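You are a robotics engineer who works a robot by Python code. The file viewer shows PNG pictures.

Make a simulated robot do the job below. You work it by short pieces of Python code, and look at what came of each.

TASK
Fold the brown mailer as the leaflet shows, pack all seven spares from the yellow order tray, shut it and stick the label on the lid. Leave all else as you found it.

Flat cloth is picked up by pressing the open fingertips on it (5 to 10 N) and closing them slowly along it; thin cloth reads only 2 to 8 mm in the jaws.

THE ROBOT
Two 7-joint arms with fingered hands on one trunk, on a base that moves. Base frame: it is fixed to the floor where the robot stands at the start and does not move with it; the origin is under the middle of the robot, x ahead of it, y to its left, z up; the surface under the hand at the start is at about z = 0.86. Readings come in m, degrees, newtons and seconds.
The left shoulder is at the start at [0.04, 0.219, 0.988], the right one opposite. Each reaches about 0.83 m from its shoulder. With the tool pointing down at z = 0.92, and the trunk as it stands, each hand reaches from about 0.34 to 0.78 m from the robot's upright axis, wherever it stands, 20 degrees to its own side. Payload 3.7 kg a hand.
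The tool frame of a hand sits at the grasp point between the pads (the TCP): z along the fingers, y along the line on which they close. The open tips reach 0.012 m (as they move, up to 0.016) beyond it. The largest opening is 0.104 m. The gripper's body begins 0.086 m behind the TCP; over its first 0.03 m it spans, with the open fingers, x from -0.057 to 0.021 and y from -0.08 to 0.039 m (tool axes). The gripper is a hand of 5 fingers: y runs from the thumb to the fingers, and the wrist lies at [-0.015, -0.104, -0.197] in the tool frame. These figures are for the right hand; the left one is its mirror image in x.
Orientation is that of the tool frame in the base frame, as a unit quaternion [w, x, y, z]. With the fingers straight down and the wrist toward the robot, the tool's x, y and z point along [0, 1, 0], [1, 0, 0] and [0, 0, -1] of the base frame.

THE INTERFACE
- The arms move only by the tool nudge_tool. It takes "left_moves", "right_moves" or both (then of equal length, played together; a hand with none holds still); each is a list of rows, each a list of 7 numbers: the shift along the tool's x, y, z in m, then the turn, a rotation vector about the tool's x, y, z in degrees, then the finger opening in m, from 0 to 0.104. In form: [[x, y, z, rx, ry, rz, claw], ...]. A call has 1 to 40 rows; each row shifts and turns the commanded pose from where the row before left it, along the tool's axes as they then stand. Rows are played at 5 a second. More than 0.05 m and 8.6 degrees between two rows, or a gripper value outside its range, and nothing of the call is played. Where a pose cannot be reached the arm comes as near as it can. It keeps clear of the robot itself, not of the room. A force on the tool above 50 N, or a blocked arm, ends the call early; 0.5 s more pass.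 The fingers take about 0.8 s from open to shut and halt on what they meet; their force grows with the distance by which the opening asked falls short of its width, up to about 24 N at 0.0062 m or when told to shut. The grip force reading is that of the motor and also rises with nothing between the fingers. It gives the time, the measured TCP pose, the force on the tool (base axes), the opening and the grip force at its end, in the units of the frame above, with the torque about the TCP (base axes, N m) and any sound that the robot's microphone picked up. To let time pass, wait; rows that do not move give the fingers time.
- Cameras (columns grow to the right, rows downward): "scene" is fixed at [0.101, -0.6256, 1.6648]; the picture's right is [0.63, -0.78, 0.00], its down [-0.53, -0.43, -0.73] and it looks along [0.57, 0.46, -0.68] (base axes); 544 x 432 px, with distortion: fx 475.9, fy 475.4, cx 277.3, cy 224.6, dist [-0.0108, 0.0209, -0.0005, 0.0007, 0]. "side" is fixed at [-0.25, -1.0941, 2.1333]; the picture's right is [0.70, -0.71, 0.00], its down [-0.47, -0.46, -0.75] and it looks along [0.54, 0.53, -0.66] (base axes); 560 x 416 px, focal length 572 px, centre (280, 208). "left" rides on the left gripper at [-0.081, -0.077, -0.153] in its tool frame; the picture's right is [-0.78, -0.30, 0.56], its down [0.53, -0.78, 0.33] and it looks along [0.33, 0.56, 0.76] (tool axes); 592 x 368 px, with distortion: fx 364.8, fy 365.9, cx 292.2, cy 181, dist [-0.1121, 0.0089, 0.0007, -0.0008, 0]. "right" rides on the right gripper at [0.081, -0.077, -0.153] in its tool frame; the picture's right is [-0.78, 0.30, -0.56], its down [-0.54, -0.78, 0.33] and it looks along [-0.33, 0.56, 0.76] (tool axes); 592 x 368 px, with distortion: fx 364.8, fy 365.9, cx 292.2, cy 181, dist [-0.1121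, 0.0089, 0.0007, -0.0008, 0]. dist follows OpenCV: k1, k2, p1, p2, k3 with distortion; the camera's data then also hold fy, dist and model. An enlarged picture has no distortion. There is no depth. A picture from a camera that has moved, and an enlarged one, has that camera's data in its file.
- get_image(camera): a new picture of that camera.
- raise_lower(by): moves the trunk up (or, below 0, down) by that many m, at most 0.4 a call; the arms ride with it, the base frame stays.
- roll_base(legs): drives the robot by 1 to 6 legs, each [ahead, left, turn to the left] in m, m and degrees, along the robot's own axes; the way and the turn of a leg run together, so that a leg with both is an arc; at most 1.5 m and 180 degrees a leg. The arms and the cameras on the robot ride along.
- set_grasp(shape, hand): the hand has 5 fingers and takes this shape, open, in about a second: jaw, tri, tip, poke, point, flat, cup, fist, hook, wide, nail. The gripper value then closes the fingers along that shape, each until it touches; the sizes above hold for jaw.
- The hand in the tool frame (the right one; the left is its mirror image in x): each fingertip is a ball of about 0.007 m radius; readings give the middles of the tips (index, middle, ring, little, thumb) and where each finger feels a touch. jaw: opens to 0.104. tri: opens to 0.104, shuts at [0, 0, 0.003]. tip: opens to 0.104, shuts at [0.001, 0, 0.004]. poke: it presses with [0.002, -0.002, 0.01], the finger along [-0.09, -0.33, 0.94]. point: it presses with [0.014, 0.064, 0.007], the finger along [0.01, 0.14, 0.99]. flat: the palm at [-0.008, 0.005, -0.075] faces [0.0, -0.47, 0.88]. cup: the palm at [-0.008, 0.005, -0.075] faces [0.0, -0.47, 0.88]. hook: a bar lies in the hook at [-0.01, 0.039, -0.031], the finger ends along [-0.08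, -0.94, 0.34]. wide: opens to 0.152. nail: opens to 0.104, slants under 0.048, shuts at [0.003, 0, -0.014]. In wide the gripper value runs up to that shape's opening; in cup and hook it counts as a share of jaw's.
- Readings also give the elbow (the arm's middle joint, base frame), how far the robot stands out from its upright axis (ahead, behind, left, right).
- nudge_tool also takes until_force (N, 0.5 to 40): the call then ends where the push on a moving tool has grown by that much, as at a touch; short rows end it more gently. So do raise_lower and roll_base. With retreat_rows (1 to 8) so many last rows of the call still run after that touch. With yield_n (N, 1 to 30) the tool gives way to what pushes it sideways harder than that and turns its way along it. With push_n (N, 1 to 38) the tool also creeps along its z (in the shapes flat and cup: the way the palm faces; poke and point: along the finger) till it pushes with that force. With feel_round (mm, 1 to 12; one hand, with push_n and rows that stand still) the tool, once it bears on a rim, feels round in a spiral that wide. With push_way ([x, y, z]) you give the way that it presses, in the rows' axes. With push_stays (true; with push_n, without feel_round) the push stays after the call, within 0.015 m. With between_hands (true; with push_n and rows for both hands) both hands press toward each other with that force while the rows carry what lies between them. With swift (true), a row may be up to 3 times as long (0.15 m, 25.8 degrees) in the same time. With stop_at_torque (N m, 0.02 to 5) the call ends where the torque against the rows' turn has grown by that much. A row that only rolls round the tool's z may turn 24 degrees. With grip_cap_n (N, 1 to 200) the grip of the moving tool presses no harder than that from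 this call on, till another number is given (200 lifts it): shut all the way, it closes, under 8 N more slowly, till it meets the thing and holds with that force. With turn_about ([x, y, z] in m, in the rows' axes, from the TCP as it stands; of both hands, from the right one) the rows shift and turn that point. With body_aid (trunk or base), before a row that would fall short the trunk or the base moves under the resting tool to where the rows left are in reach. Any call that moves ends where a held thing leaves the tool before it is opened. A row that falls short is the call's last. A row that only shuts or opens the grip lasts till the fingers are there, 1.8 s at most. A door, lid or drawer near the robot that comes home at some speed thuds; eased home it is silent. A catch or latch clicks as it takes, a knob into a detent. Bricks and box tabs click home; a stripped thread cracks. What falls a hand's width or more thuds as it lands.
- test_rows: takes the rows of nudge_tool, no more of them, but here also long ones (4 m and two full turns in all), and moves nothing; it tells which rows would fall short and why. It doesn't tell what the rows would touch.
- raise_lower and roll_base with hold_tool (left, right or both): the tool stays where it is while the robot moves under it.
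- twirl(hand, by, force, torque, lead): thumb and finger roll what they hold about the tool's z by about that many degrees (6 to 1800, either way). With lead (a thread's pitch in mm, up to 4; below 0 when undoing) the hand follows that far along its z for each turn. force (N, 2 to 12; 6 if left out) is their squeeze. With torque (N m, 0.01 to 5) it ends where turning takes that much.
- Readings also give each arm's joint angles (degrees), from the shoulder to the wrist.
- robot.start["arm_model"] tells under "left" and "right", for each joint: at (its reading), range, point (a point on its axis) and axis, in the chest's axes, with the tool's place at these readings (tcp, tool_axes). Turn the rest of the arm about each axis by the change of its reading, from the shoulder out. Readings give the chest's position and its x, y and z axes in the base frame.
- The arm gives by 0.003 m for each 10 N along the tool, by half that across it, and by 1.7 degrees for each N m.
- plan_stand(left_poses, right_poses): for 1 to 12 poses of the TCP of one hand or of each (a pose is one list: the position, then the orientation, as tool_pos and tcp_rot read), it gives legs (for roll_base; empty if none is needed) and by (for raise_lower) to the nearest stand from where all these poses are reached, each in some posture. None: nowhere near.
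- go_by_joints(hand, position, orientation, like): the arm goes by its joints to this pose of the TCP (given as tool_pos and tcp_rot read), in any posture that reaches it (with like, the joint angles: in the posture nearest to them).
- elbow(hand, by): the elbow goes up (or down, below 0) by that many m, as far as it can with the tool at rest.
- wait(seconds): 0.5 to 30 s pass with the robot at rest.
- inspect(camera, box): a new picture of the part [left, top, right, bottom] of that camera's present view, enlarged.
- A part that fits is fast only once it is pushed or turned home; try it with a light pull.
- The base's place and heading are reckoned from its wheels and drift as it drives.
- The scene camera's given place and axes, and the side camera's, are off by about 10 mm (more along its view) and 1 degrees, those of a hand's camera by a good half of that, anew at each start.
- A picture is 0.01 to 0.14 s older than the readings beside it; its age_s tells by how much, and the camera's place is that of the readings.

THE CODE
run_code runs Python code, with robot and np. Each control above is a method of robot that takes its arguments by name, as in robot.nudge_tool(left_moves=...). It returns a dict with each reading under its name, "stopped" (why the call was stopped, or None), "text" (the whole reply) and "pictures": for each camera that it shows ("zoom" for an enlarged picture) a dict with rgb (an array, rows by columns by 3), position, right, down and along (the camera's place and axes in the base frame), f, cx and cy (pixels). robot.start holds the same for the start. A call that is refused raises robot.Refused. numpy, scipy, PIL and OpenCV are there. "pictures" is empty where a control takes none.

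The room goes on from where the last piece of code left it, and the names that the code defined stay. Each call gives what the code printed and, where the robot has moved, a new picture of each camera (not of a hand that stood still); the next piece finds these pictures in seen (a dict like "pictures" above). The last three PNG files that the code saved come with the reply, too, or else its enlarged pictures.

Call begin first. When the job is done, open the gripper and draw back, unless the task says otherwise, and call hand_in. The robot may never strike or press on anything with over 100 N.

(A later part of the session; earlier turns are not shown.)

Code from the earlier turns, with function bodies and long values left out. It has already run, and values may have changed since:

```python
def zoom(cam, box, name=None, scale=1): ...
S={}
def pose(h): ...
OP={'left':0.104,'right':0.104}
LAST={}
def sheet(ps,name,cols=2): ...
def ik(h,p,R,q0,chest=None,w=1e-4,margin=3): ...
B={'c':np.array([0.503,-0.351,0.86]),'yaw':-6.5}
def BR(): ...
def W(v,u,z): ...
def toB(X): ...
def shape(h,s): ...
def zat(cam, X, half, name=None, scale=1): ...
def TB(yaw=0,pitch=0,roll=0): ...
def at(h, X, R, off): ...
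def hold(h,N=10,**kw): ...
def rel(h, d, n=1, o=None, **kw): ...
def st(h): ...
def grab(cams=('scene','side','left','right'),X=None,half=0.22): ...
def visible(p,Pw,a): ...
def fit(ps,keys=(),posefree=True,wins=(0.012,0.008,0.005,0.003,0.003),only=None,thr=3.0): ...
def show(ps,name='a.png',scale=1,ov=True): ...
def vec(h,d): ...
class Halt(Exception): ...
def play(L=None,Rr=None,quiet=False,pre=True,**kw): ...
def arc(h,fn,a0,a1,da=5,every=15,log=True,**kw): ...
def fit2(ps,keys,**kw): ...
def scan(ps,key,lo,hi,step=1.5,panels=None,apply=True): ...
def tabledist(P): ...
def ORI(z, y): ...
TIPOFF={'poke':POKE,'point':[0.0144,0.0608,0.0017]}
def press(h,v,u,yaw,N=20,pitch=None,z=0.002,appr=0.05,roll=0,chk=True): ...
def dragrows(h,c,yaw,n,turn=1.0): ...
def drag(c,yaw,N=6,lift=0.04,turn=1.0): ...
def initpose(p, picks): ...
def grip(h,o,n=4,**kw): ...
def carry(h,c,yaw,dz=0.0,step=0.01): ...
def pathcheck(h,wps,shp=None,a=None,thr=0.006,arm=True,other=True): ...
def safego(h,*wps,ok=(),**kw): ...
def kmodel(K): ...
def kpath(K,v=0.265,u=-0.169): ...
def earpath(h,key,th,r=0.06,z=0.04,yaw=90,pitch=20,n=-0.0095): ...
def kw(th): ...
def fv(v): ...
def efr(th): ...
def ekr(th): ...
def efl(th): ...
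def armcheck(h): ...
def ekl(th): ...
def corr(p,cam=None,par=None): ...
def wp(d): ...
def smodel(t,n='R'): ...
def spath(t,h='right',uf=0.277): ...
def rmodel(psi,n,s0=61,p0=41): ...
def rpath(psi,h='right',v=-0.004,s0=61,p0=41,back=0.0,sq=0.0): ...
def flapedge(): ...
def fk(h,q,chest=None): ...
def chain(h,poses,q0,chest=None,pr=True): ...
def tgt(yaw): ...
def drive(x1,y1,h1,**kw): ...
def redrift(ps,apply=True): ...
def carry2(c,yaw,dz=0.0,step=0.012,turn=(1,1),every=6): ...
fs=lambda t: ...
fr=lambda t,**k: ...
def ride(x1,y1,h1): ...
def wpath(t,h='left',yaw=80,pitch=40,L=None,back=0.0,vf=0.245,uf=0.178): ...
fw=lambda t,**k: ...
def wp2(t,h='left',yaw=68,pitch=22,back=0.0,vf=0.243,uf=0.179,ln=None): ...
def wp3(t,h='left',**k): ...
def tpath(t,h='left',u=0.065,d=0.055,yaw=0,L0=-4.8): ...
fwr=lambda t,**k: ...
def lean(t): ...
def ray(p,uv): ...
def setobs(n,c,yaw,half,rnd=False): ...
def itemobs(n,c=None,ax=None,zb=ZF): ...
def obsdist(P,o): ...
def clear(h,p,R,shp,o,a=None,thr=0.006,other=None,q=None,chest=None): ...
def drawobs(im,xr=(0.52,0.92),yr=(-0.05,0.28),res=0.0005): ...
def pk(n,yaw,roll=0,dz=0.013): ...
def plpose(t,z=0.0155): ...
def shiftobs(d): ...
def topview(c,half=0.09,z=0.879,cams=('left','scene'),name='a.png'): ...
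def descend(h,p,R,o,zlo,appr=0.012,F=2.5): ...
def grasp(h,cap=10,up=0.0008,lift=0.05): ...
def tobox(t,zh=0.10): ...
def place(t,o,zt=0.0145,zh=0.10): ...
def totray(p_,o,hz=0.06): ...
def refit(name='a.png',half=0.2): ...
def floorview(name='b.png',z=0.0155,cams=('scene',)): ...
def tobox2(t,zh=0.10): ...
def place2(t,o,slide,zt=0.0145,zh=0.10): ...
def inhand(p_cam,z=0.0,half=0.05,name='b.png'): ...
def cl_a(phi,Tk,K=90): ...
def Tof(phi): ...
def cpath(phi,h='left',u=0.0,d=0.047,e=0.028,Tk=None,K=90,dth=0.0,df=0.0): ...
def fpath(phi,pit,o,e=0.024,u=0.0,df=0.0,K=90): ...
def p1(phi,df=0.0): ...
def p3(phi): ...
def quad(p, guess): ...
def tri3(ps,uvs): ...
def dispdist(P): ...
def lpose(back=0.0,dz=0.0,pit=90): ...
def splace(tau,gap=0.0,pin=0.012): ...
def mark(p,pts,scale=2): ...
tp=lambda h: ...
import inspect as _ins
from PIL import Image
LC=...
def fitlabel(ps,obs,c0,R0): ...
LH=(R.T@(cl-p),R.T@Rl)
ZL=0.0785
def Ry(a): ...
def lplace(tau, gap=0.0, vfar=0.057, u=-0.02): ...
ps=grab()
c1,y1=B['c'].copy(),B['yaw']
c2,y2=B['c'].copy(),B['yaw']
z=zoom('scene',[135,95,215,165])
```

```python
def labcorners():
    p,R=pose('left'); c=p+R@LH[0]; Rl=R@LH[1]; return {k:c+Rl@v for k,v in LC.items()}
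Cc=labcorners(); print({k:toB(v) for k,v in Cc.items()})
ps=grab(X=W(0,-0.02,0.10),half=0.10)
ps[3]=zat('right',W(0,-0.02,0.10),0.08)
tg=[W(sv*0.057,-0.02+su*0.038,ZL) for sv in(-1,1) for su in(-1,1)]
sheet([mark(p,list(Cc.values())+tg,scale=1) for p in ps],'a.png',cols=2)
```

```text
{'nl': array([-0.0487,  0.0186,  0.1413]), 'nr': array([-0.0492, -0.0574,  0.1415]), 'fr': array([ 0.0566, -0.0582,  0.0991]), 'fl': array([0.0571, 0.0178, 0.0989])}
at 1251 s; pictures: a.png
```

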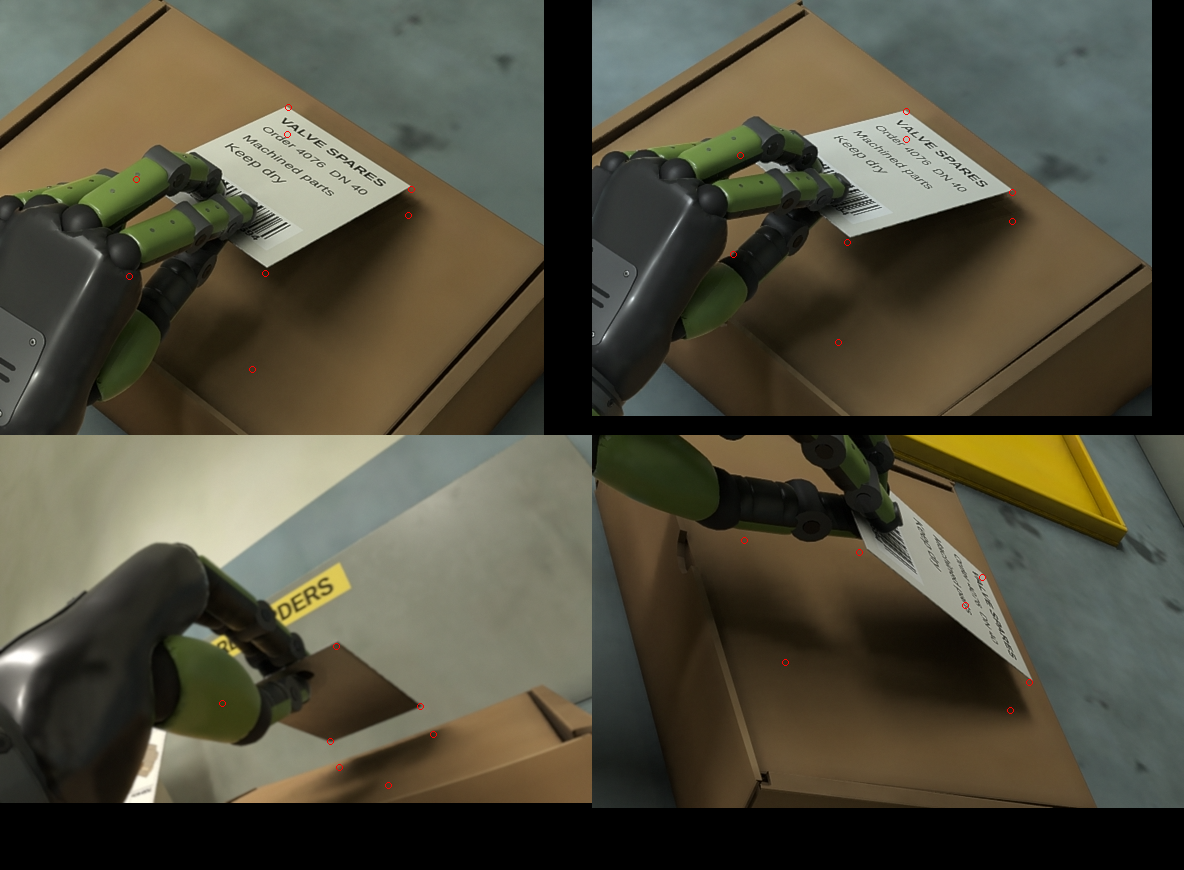

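```python
safego('left',lplace(20,0.008),step=0.005,ang=2)
safego('left',lplace(20,0.0),step=0.002,ang=2,until_force=3)
pr_=at('right',W(0.047,-0.02,ZL+0.05),TB(62,12),TIPOFF['point'])
safego('right',(pr_[0]+BR()@[0,-0.08,0.06],pr_[1]),pr_,step=0.025)
Cc=labcorners(); print({k:toB(v) for k,v in Cc.items()})
ps=grab(X=W(0,-0.02,0.10),half=0.10)
sheet([mark(p,list(Cc.values())+tg,scale=1) for p in ps],'a.png',cols=2)
```

```text
pathcheck left {}
  left p [ 0.4851 -0.3156  0.9838] F [-0.5 -0.1 -0.5] M [ 0.02 -0.01  0.  ] op 0.0 gf 12.9 q [ 39.  22. -70. 100. -71. -72. 101.]
pathcheck left {'thumb-F': 3.6}
  left p [ 0.4843 -0.3155  0.9759] F [-0.6 -0.9  0.4] M [ 0.02 -0.01  0.04] op 0.0 gf 12.8 q [ 38.  22. -71.  99. -72. -72. 103.]
pathcheck right {}
  right p [ 0.5525 -0.3756  0.9791] F [-0.3 -0.2  0.4] M [-0.02  0.02 -0.01] op 0.0958 gf 0.1 q [ 71.  13. -47.  60.  75. -66. -28.]
{'nl': array([-0.051 ,  0.0205,  0.1176]), 'nr': array([-0.0508, -0.0555,  0.1177]), 'fr': array([ 0.0564, -0.0552,  0.0789]), 'fl': array([0.0562, 0.0208, 0.0789])}
at 1257 s; pictures: scene, right, left, side, a.png
```

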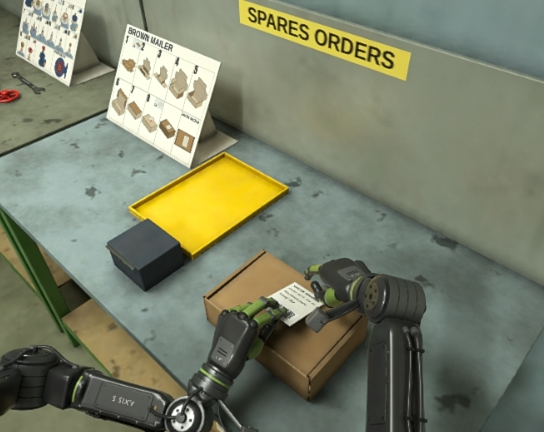

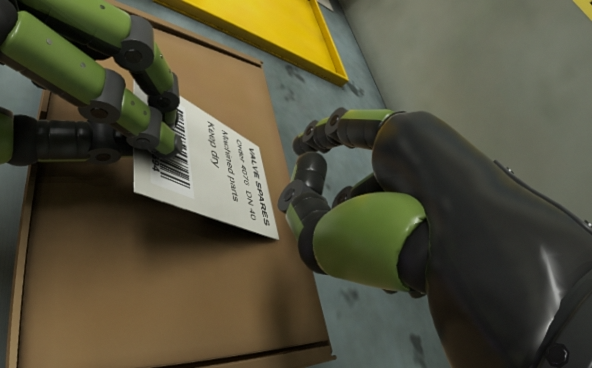

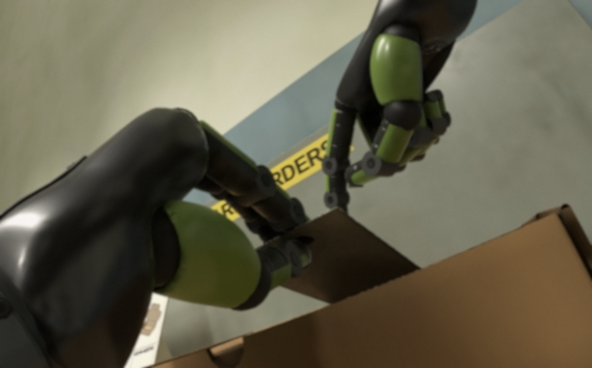

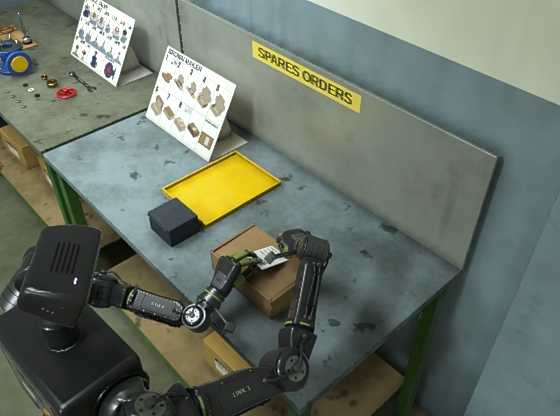

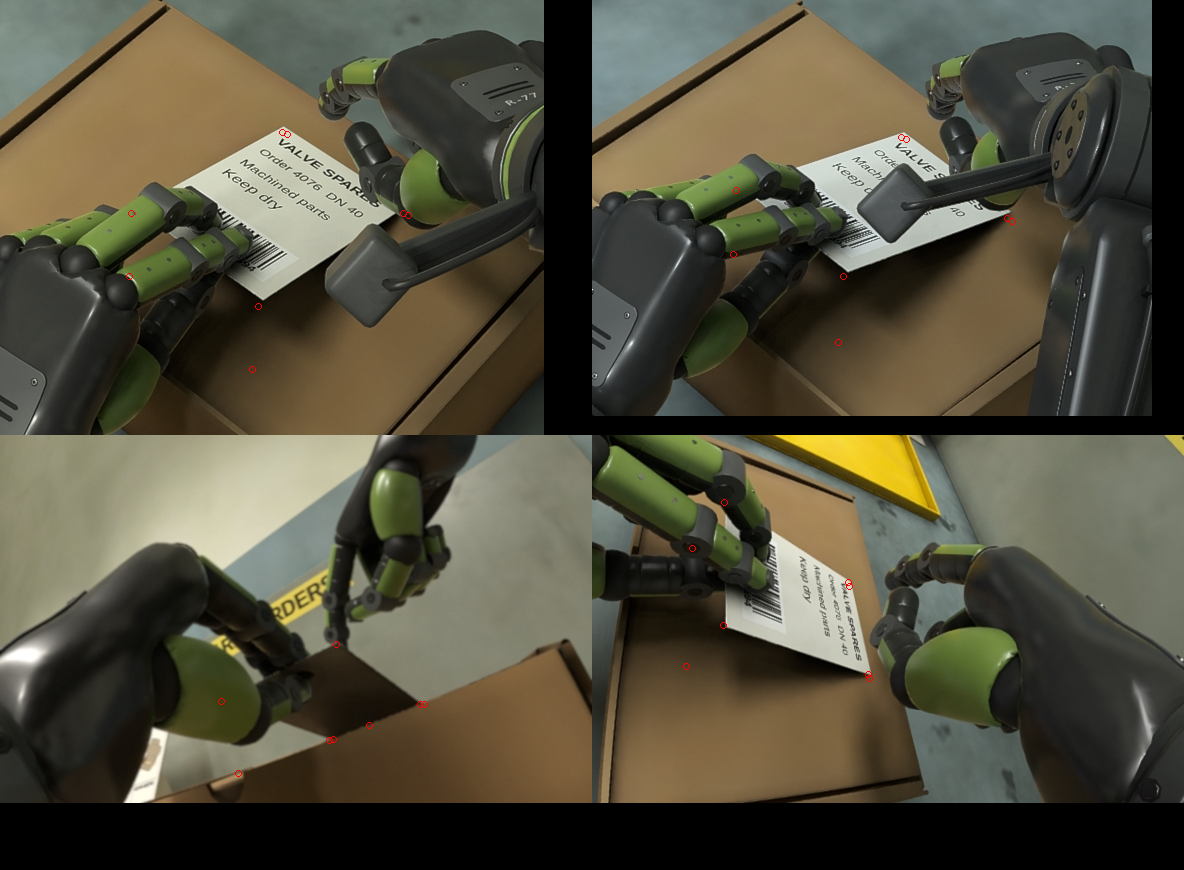

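```python
tip=np.array(S['right_fingertips'][0]); print(tip,OP)
def rtip(): p,R=pose('right'); return toB(p+R@np.array(S['right_fingertips'][0]))
print(rtip())
pr_=at('right',W(0.048,-0.018,ZL+0.018),TB(62,12),tip)
safego('right',pr_,step=0.01); print(rtip())
rel('right',[0,0,-0.012],8,until_force=1.2); print(rtip()); st('right'); st('left')
ps=grab(X=W(0,-0.02,0.10),half=0.10)
sheet([mark(p,tg,scale=1) for p in ps],'a.png',cols=2)
```

```text
[0.0141 0.0631 0.0008] {'left': 0.0, 'right': 0.0001}
[ 0.0475 -0.016   0.1316]
pathcheck right {}
  right p [ 0.5532 -0.3776  0.9427] F [-0.3  0.4 -0.1] M [0.02 0.   0.  ] op 0.0958 gf 0.0 q [ 68.  14. -49.  59.  75. -62. -30.]
[ 0.0481 -0.0178  0.095 ]
touch: stopped in row 7 (right h
  right p [ 0.5517 -0.3764  0.9361] F [0.6 0.  1.1] M [ 0.04  0.   -0.01] op 0.0002 gf 0.1 q [ 67.  14. -49.  59.  75. -62. -31.]
[ 0.0465 -0.0168  0.0886]
  right idx [ 0.0465 -0.0168  0.0886] th [ 0.0267 -0.0475  0.1095] F [0.6 0.  1.1] op 0.0002 [[0.0159, 0.0614, 0.0052], None, None, None, None]
  left idx [-0.0343 -0.0279  0.1195] th [-0.0406 -0.0198  0.1101] F [-0.   0.2  0.2] op 0.0 [[-0.0085, -0.0007, 0.004], [0.0088, 0.001, 0.0029], None, None, [-0.0008, -0.0005, 0.0027]]
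at 1261 s; pictures: scene, right, side, a.png
```

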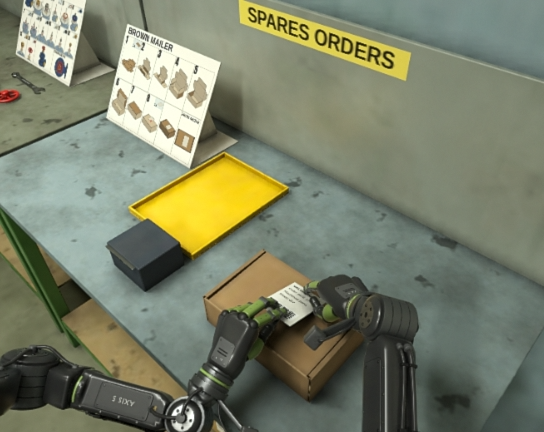

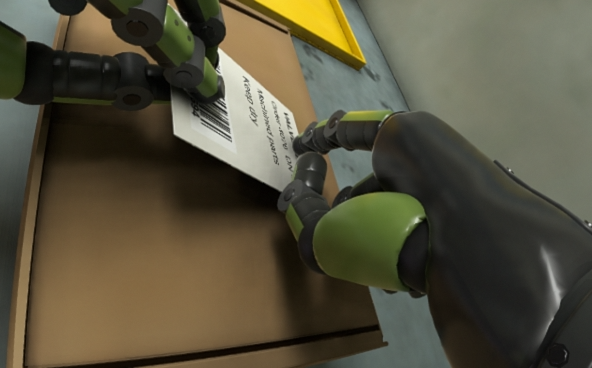

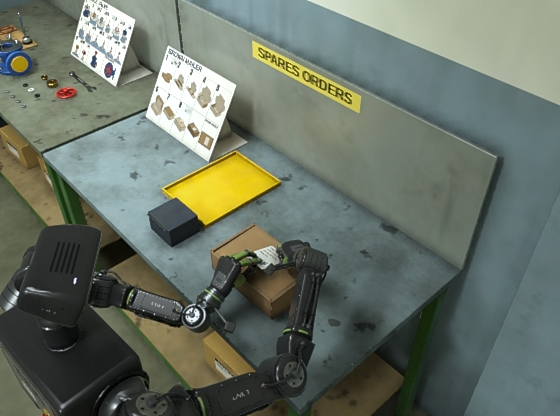

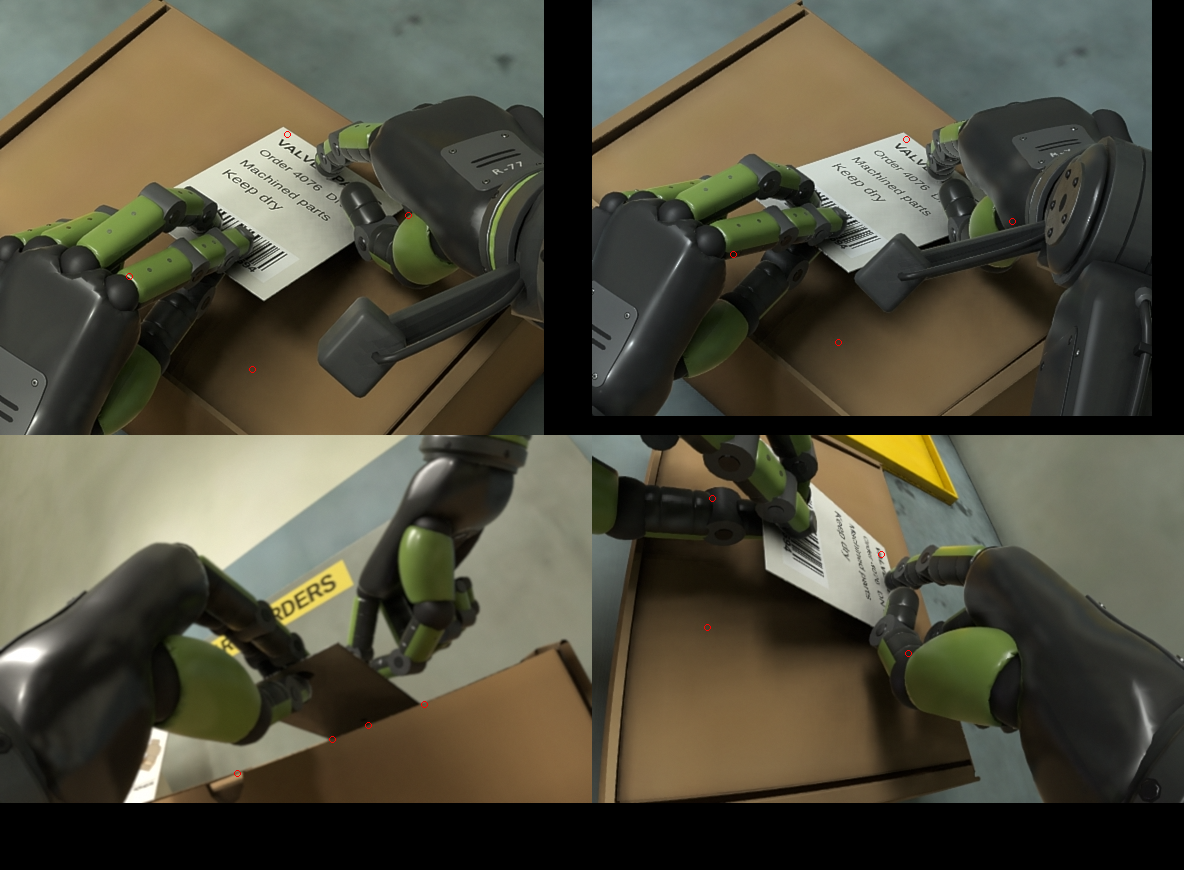

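```python
hold('right',2.5,push_way=vec('right',[0,0,-1])); print(rtip())
grip('left',0.014,4); st('left'); st('right')
p,R=pose('left')
R2=BR()@Ry(8)@BR().T@R
safego('left',(p+BR()@[-0.001,0,-0.006],R2,0.016),step=0.002,ang=2); st('left'); st('right')
ps=grab(X=W(0,-0.02,0.10),half=0.10)
sheet([mark(p,tg,scale=1) for p in ps],'a.png',cols=2)
```

```text
right p [ 0.5534 -0.3754  0.9368] F [ 0.  -0.1  2.5] M [ 0.14 -0.03 -0.02] op 0.0959 gf 0.0 q [ 67.  14. -49.  59.  75. -62. -31.]
[ 0.0482 -0.0157  0.0894]
  left idx [-0.0326 -0.026   0.1312] th [-0.0415 -0.0207  0.0991] F [-0.5  0.5  0.1] op 0.0172 
  left idx [-0.0326 -0.026   0.1312] th [-0.0415 -0.0207  0.0991] F [-0.5  0.5  0.1] op 0.0172 
  right idx [ 0.0477 -0.0162  0.0886] th [ 0.0282 -0.0462  0.1099] F [0.6 0.3 2.1] op 0.0 [[0.0157, 0.0605, 0.0048], None, None, None, None]
pathcheck left {'thumb-F': 2.3}
  left p [ 0.4834 -0.3152  0.9699] F [-0.5 -0.3  0.4] M [-0.03  0.01  0.  ] op 0.0173 gf 0.0 q [ 38.  23. -68. 104. -62. -71.  94.]
  left idx [-0.0317 -0.028   0.1236] th [-0.044  -0.0221  0.094 ] F [-0.5 -0.3  0.4] op 0.0173 
  right idx [ 0.0473 -0.0185  0.0882] th [ 0.0278 -0.0485  0.1093] F [0.3 0.  2.8] op 0.0 [[0.0145, 0.0609, 0.0052], None, None, None, None]
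at 1265 s; pictures: scene, left, side, a.png
```

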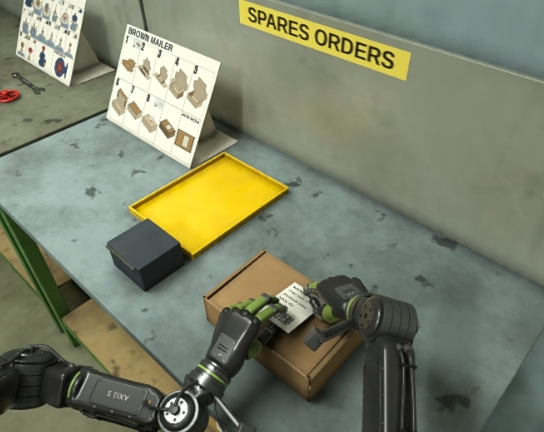

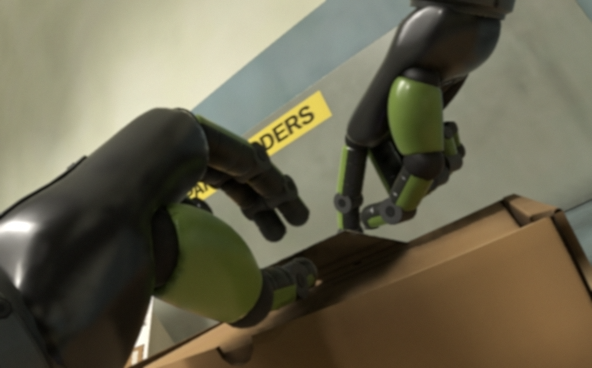

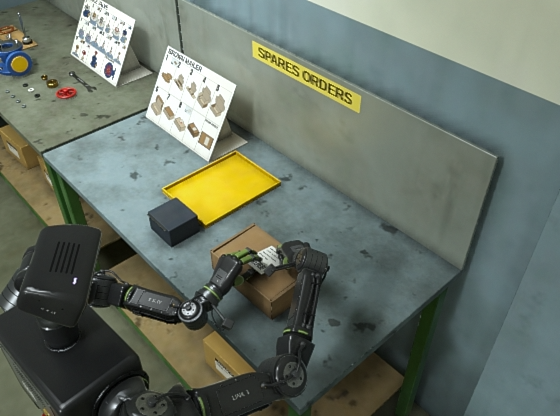

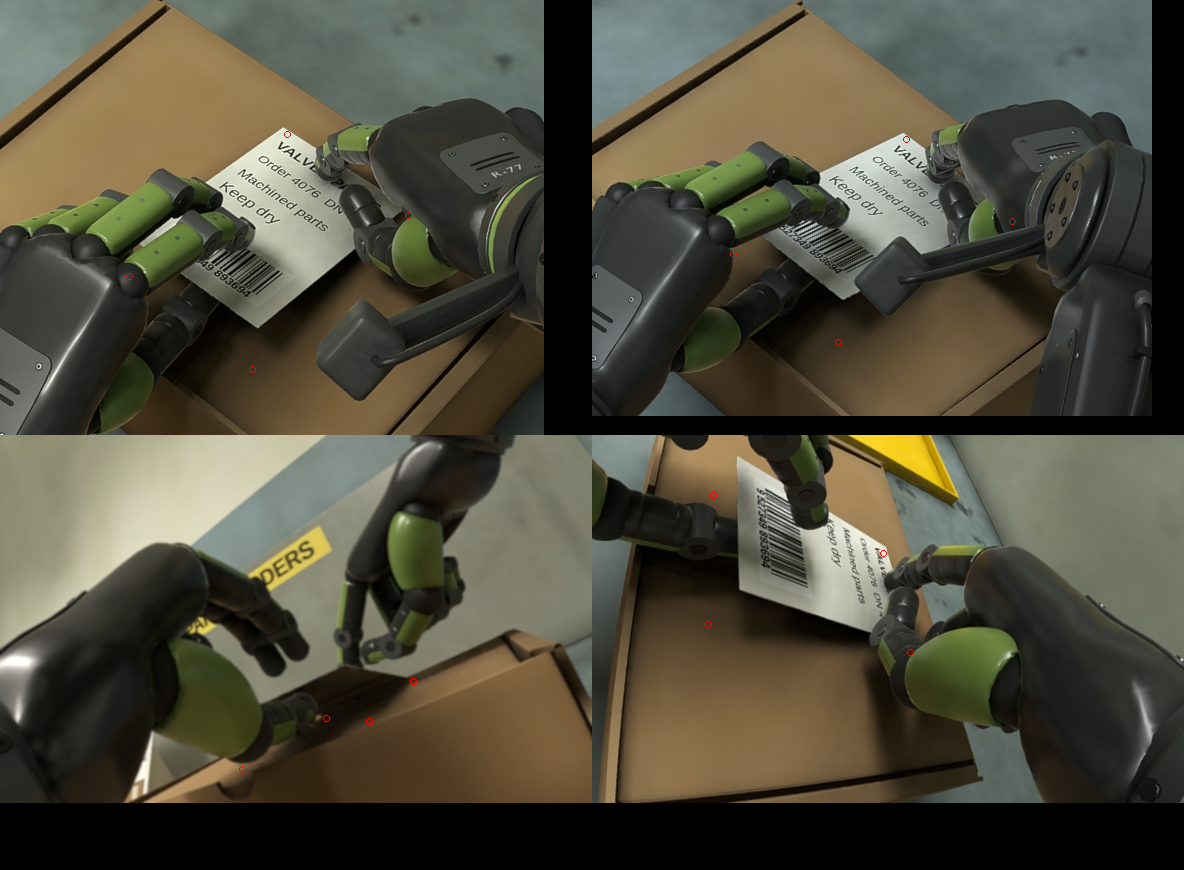

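```python
p,R=pose('left')
safego('left',(p+BR()@[-0.012,0,0.0005],R),(p+BR()@[-0.03,0,0.002],R),step=0.002); st('left'); st('right')
ps=grab(X=W(0,-0.02,0.10),half=0.10)
sheet([mark(p,tg,scale=1) for p in ps],'a.png',cols=2)
```

```text
pathcheck left {'thumb-F': 3.0}
  left p [ 0.4565 -0.3111  0.9721] F [-0.5 -0.1  0.3] M [-0.01 -0.01  0.03] op 0.0172 gf 0.0 q [ 35.  24. -69. 109. -63. -73.  91.]
  left idx [-0.0588 -0.0254  0.1258] th [-0.071  -0.0196  0.0962] F [-0.5 -0.1  0.3] op 0.0172 
  right idx [ 0.047  -0.0184  0.0845] th [ 0.0275 -0.0484  0.1058] F [-0.2 -1.   3.2] op 0.0 [[0.0136, 0.061, 0.0046], None, None, None, None]
at 1269 s; pictures: scene, left, side, a.png
```

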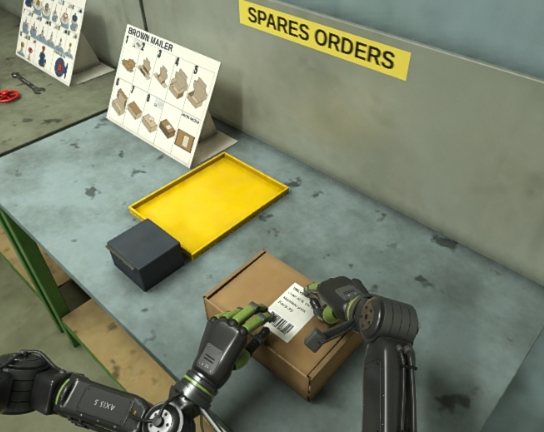

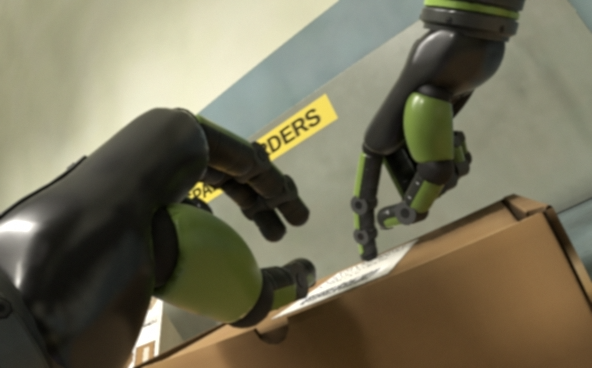

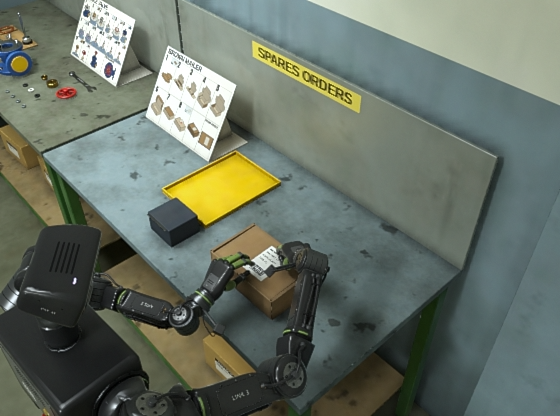

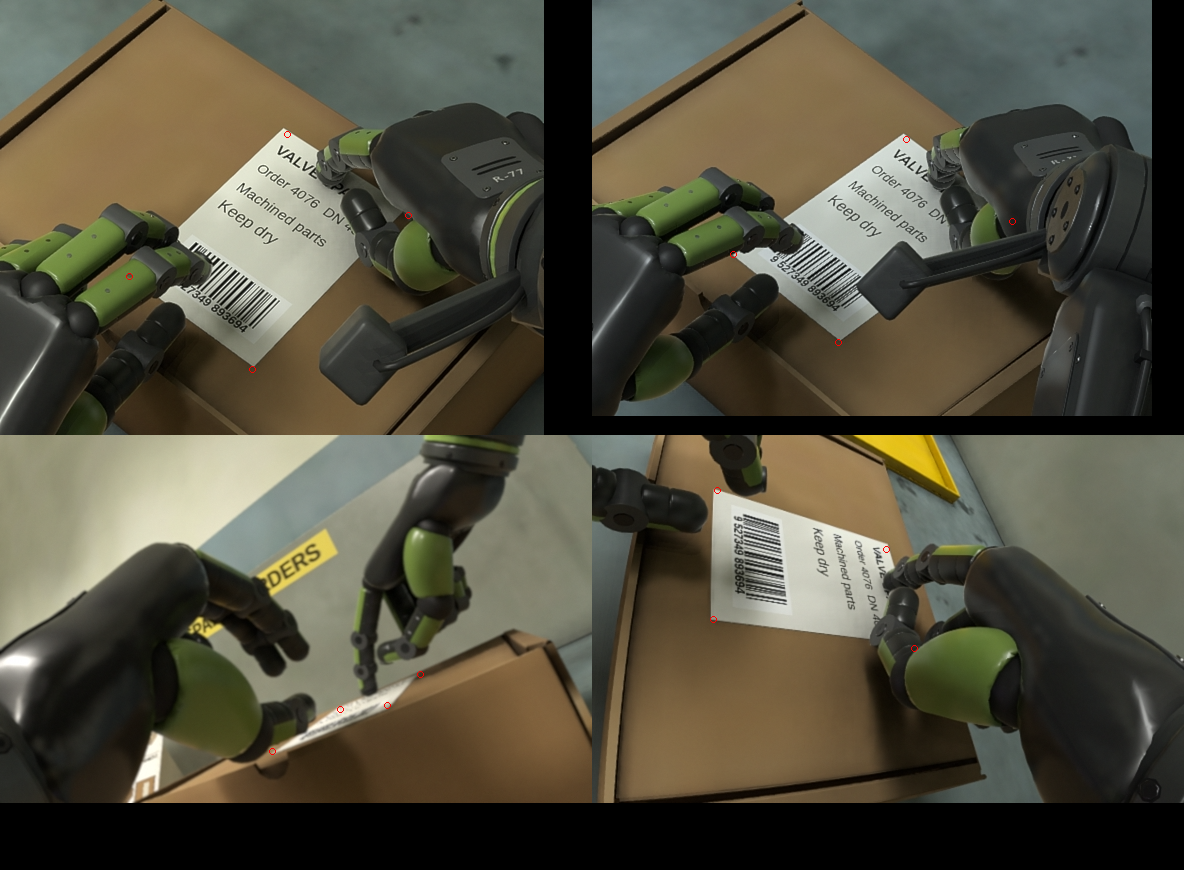

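```python
p,R=pose('left')
safego('left',(p+BR()@[-0.02,0,0.03],R),(p+BR()@[-0.04,0.13,0.11],R),step=0.02)
def dab(v,u,N=8,yaw=62,pitch=12):
    p,R=pose('right'); tip=np.array([0.0143,0.0615,0.0012])
    up=(p+[0,0,max(0,0.101-rtip()[2])],R)
    t=at('right',W(v,u,0.101),TB(yaw,pitch),tip)
    safego('right',up,t,step=0.015,quiet=True)
    rel('right',[0,0,-0.020],8,until_force=2,quiet=True)
    r=hold('right',N,quiet=True,push_way=vec('right',[0,0,-1])); st('right')
    return r
r=hold('right',8,push_way=vec('right',[0,0,-1])); st('right'); print(r['text'][:600])
r=dab(0,-0.018,9); print(r['text'][:300])
```

```text
pathcheck left {}
  left p [ 0.4221 -0.1788  1.0822] F [ 0.4 -0.3 -0.6] M [-0.01 -0.02  0.04] op 0.0172 gf 0.1 q [ 37.  51. -55. 136. -42. -71.  86.]
  right p [ 0.5513 -0.3765  0.9304] F [-1.6 -2.3  6.8] M [ 0.45 -0.11  0.04] op 0.0 gf 0.0 q [ 66.  14. -49.  59.  76. -61. -32.]
  right idx [ 0.0467 -0.0167  0.0846] th [ 0.0261 -0.048   0.1041] F [-1.5 -2.4  6.8] op 0.0 [[0.014, 0.0633, 0.0044], None, None, None, None]
clock: 1272.6
left_tool_pos: [0.4209, -0.1806, 1.0832]
left_tcp_rot: [0.427, 0.559, 0.601, 0.379]
left_contact_force: [-0.6, -0.5, 0.5]
left_mean force: [0.16, -0.15, 0.17]
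left_moment: [0.01, 0.05, -0.02]
left_opening: 0.0172
left_finger_force: 0.0
left_shape: tri
left_fingertips: [[-0.0089, 0.0154, 0.0041], [0.0091, 0.0148, 0.0037], [0.0242, -0.0062, -0.0549], [0.0364, -0.0091, -0.0625], [0.0004, -0.0158, 0.0032]]
left_joint angles: [37.4, 51.2, -55.4, 135.7, -41.7, -71.4, 85.9]
left_elbow: [0.0931, 0.0981, 0.9895]
right_tool_pos: [0.5513, -0.3765, 0.9304]
right_tcp_rot: [0.031, 0.266, 0.957
pathcheck right {}
  right idx [ 0.0024 -0.0155  0.0822] th [-0.0176 -0.0467  0.1028] F [-0.4 -0.8  7. ] op 0.0001 [[0.0138, 0.0634, 0.0038], None, None, None, None]
clock: 1278.1
left_tool_pos: [0.4215, -0.1814, 1.0824]
left_tcp_rot: [0.426, 0.559, 0.602, 0.378]
left_contact_force: [-0.4, -0.4, 0.4]
left_mean force: [0.17, 0.11, -0.16]
left_moment: [0.03, -0.03, 0.0]
left_opening: 0.0172
left_finger_force: 0.0
left_shape: tri
left_fingertips: [[-0.0089, 0.0154,
at 1278 s; pictures: scene, right, left, side
```

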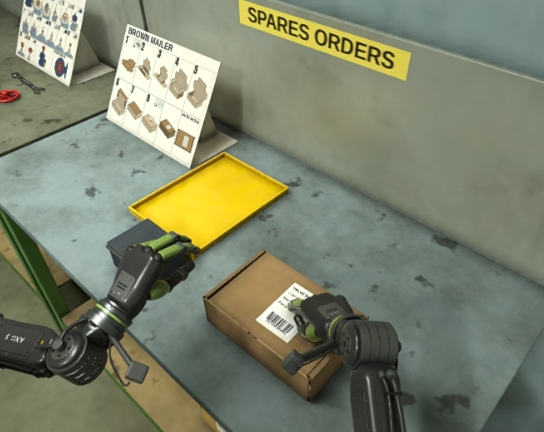

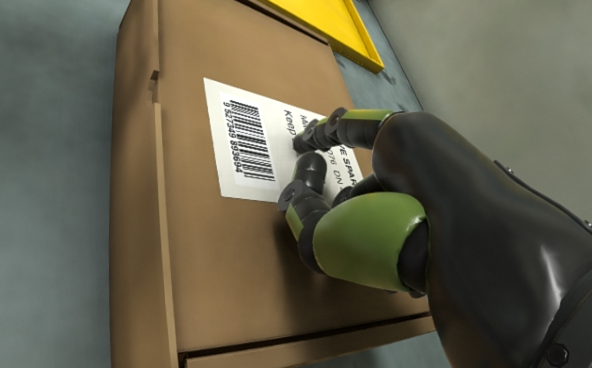

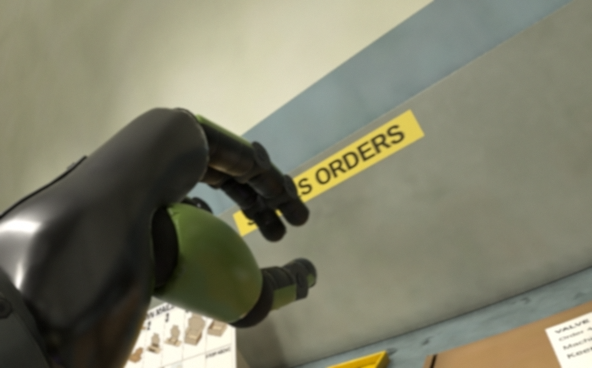

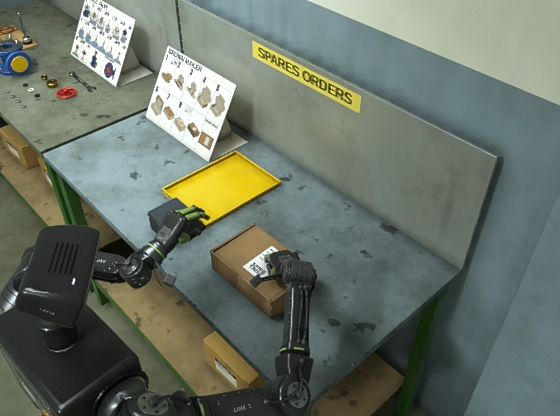

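```python
rel('right',[0,0,0.03],4); print(rtip())
ps=grab(X=W(0,0,0.06),half=0.14)
sheet([mark(p,tg,scale=1) for p in ps],'a.png',cols=2)
print({k:v for k,v in LAST['r'].items() if 'sound' in k})
```

```text
right p [ 0.5083 -0.3741  0.9549] F [ 0.   0.4 -0.1] M [ 0.   -0.02  0.01] op 0.0961 gf 0.1 q [ 64.  19. -50.  76.  71. -65. -18.]
[ 0.0034 -0.0181  0.107 ]
{}
at 1279 s; pictures: scene, right, side, a.png
```

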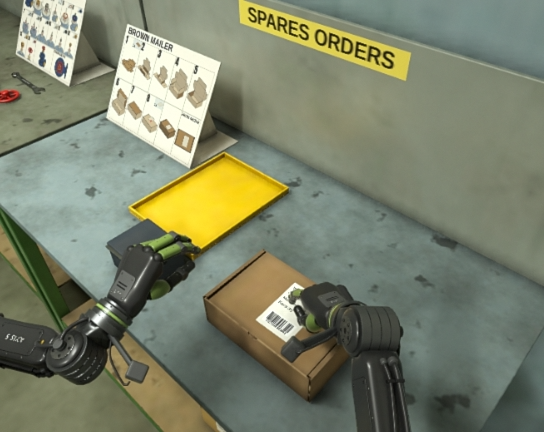

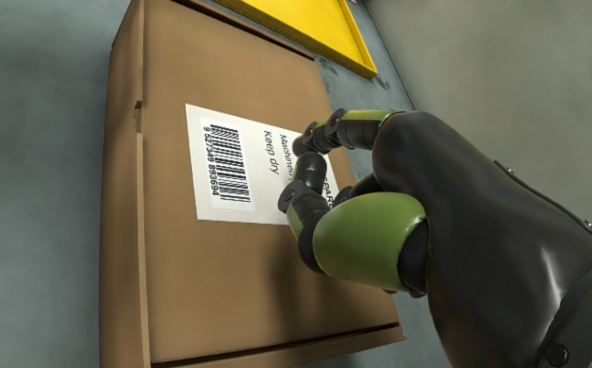

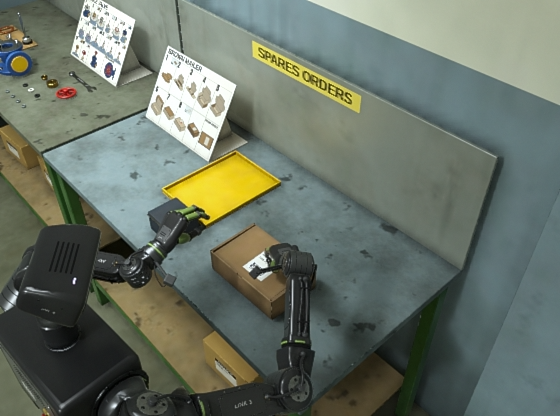

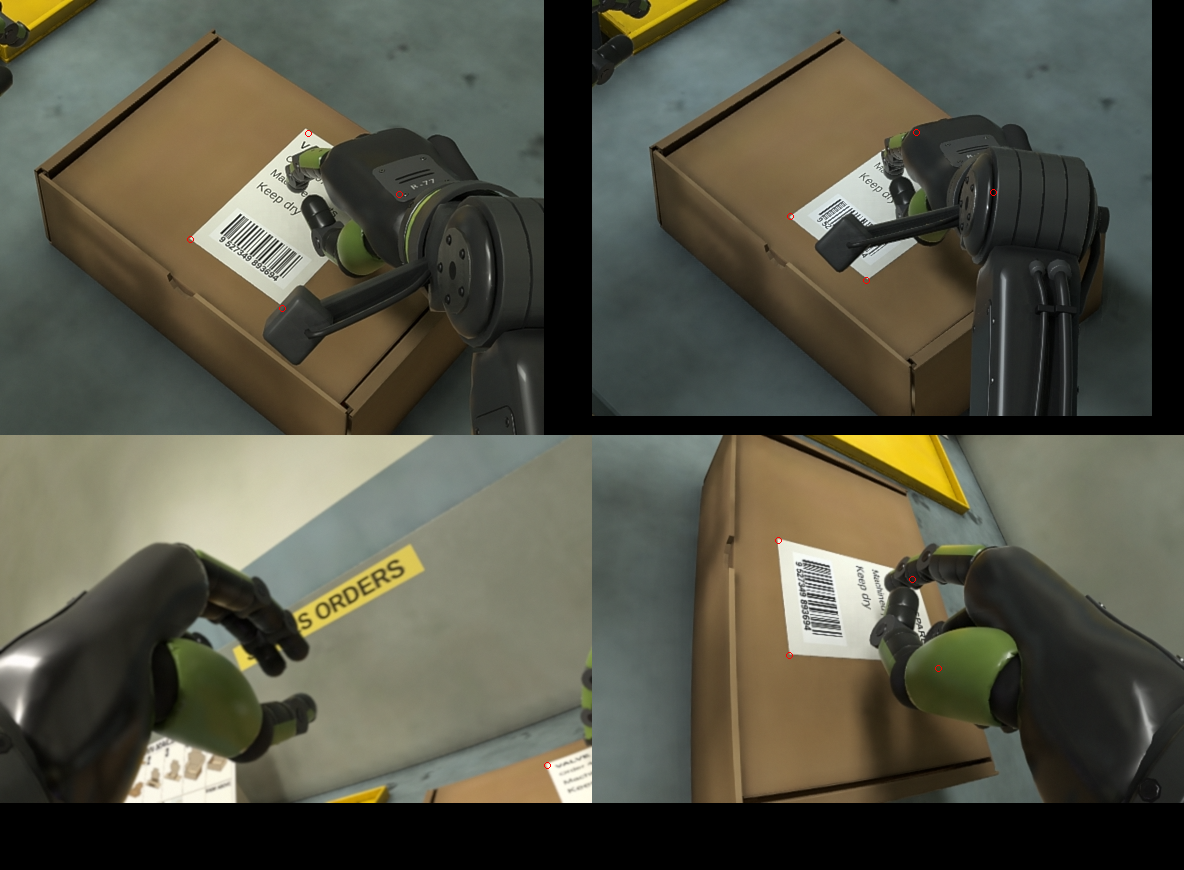

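```python
for v,u in [(0.047,0.010),(0.047,-0.047),(0.0,-0.047),(0.0,0.010),(-0.047,0.010),(-0.047,-0.018),(-0.047,-0.047)]:
    r=dab(v,u,7)
    if rtip()[2]<0.078: print('lid low'); break
rel('right',[0,0,0.03],4); print(rtip())
ps=grab(X=W(0,0,0.06),half=0.14)
sheet([mark(p,tg,scale=1) for p in ps],'a.png',cols=2)
```

```text
pathcheck right {}
  right idx [0.0478 0.0087 0.0865] th [ 0.0275 -0.0206  0.1052] F [-0.4 -1.1  6.3] op 0.0 [[0.0137, 0.0631, 0.0047], None, None, None, None]
pathcheck right {}
  right idx [ 0.0498 -0.0465  0.0851] th [ 0.0287 -0.0768  0.1037] F [-0.4 -0.9  4.9] op 0.0958 [[0.0141, 0.063, 0.0045], None, None, None, None]
pathcheck right {}
  right idx [-0.0006 -0.0439  0.0822] th [-0.0208 -0.0749  0.1029] F [-1.3 -1.2  6.5] op 0.0 [[0.0144, 0.0621, 0.0044], None, None, None, None]
pathcheck right {}
  right idx [0.0012 0.0113 0.0828] th [-0.0201 -0.0185  0.1021] F [0.3 0.  5.7] op 0.0958 [[0.0137, 0.0628, 0.005], None, None, None, None]
pathcheck right {}
  right idx [-0.0464  0.0114  0.083 ] th [-0.0653 -0.0199  0.1022] F [ 0.1 -1.   5.5] op 0.0003 [[0.0133, 0.0629, 0.0037], None, None, None, None]
pathcheck right {}
  right idx [-0.0456 -0.015   0.0798] th [-0.0662 -0.0467  0.1006] F [-0.8 -1.2  6.6] op 0.0 [[0.0137, 0.0634, 0.0033], None, None, None, None]
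pathcheck right {'index-L': 5.1}
  right idx [-0.0442 -0.046   0.083 ] th [-0.0645 -0.0761  0.102 ] F [-0.9 -0.3  6.1] op 0.0 [[0.014, 0.0635, 0.0042], None, None, None, None]
  right p [ 0.4592 -0.3999  0.9543] F [0.7 0.4 1.1] M [-0.04  0.02  0.01] op 0.0 gf 0.1 q [ 58.  26. -45.  91.  68. -69. -13.]
[-0.0443 -0.047   0.1065]
at 1315 s; pictures: scene, right, side, a.png
```

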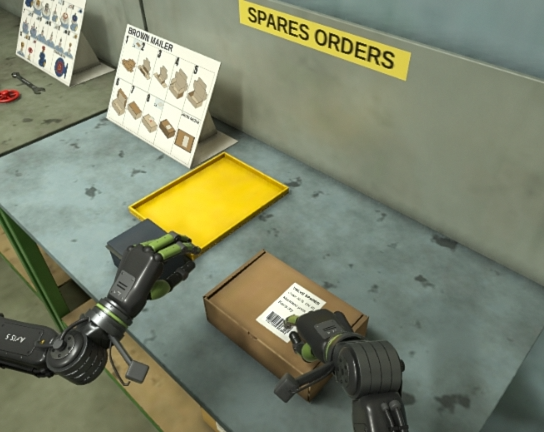

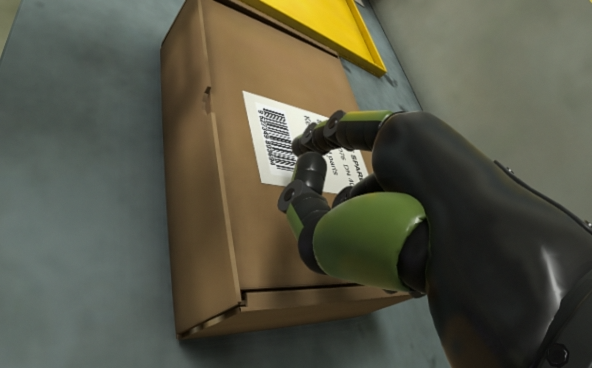

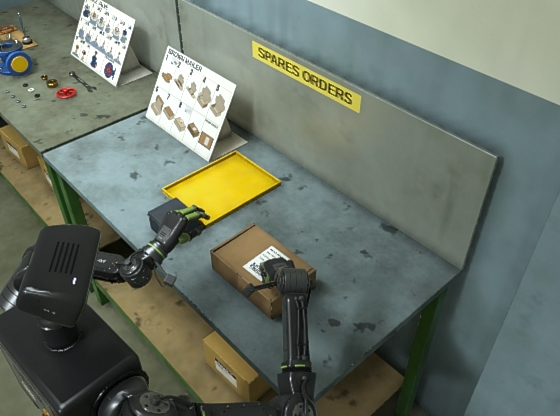

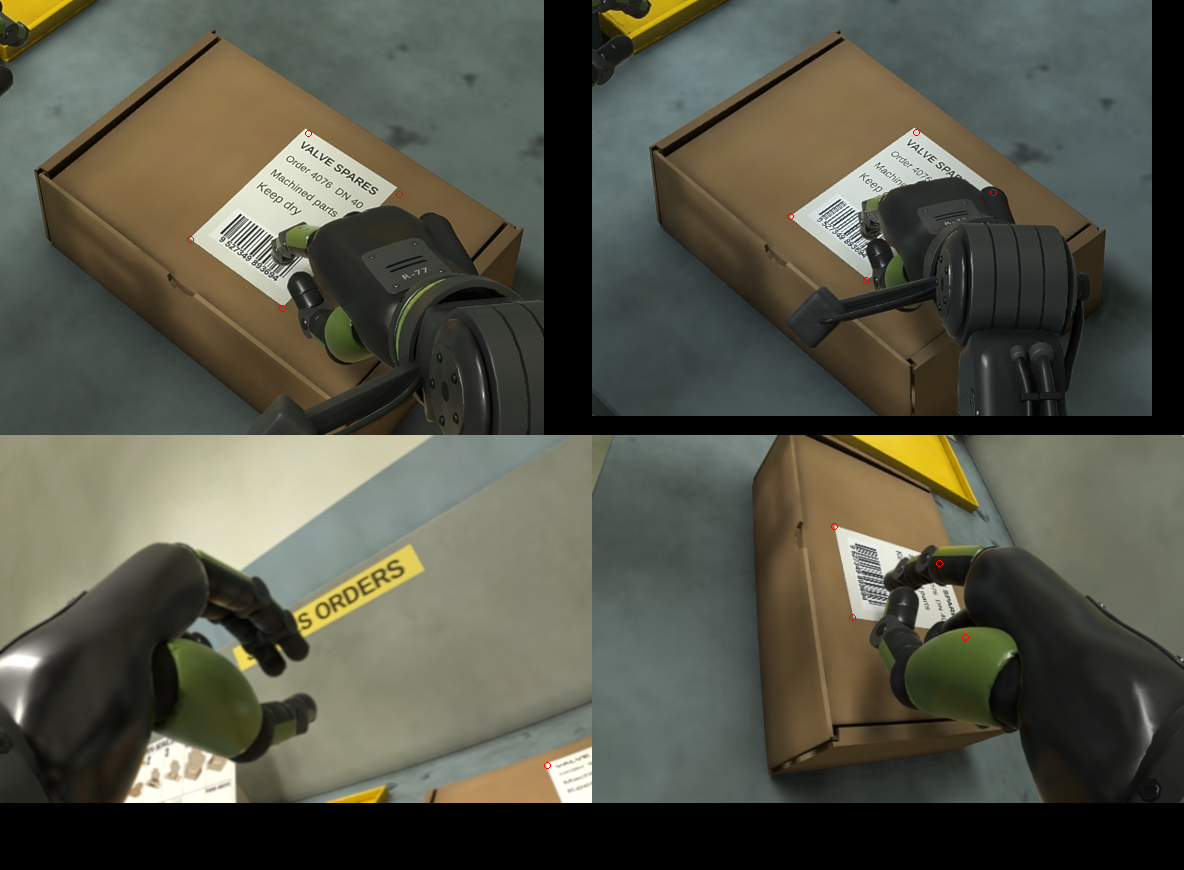

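```python
def labpos():
    p=zat('scene',W(0,-0.02,0.078),0.09); return p
dab(0.035,0.005,4,yaw=62,pitch=12)
p0=labpos()
R=pose('right')[1]
for i in range(4):
    s=R.T@BR()@np.array([0,-0.002,0]); rows=[[*map(float,s),0,0,0,OP['right']]]*2
    play(None,rows,quiet=True,push_n=4,push_stays=True,push_way=vec('right',[0,0,-1])); st('right')
p1=labpos()
sheet([mark(p,tg,scale=1) for p in (p0,p1)],'a.png',cols=2)
```

```text
pathcheck right {}
  right idx [0.0375 0.0072 0.0857] th [ 0.0177 -0.0234  0.1052] F [-0.4 -0.7  5. ] op 0.0958 [[0.0134, 0.0616, 0.0038], None, None, None, None]
  right idx [0.037  0.0046 0.0853] th [ 0.017  -0.0264  0.1045] F [0.7 1.5 3. ] op 0.0 [[0.0136, 0.063, 0.0032], None, None, None, None]
  right idx [0.036  0.0007 0.0862] th [ 0.0157 -0.0297  0.1054] F [0.3 1.2 3.9] op 0.0 [[0.0139, 0.0635, 0.0042], None, None, None, None]
  right idx [ 0.035  -0.0032  0.0854] th [ 0.0152 -0.0336  0.1054] F [-0.1  1.9  4.7] op 0.0 [[0.0138, 0.0618, 0.0053], None, None, None, None]
  right idx [ 0.0345 -0.0094  0.0851] th [ 0.015  -0.0396  0.1046] F [0.5 2.6 4.9] op 0.096 [[0.014, 0.0609, 0.005], None, None, None, None]
at 1324 s; pictures: scene, right, side, a.png
```

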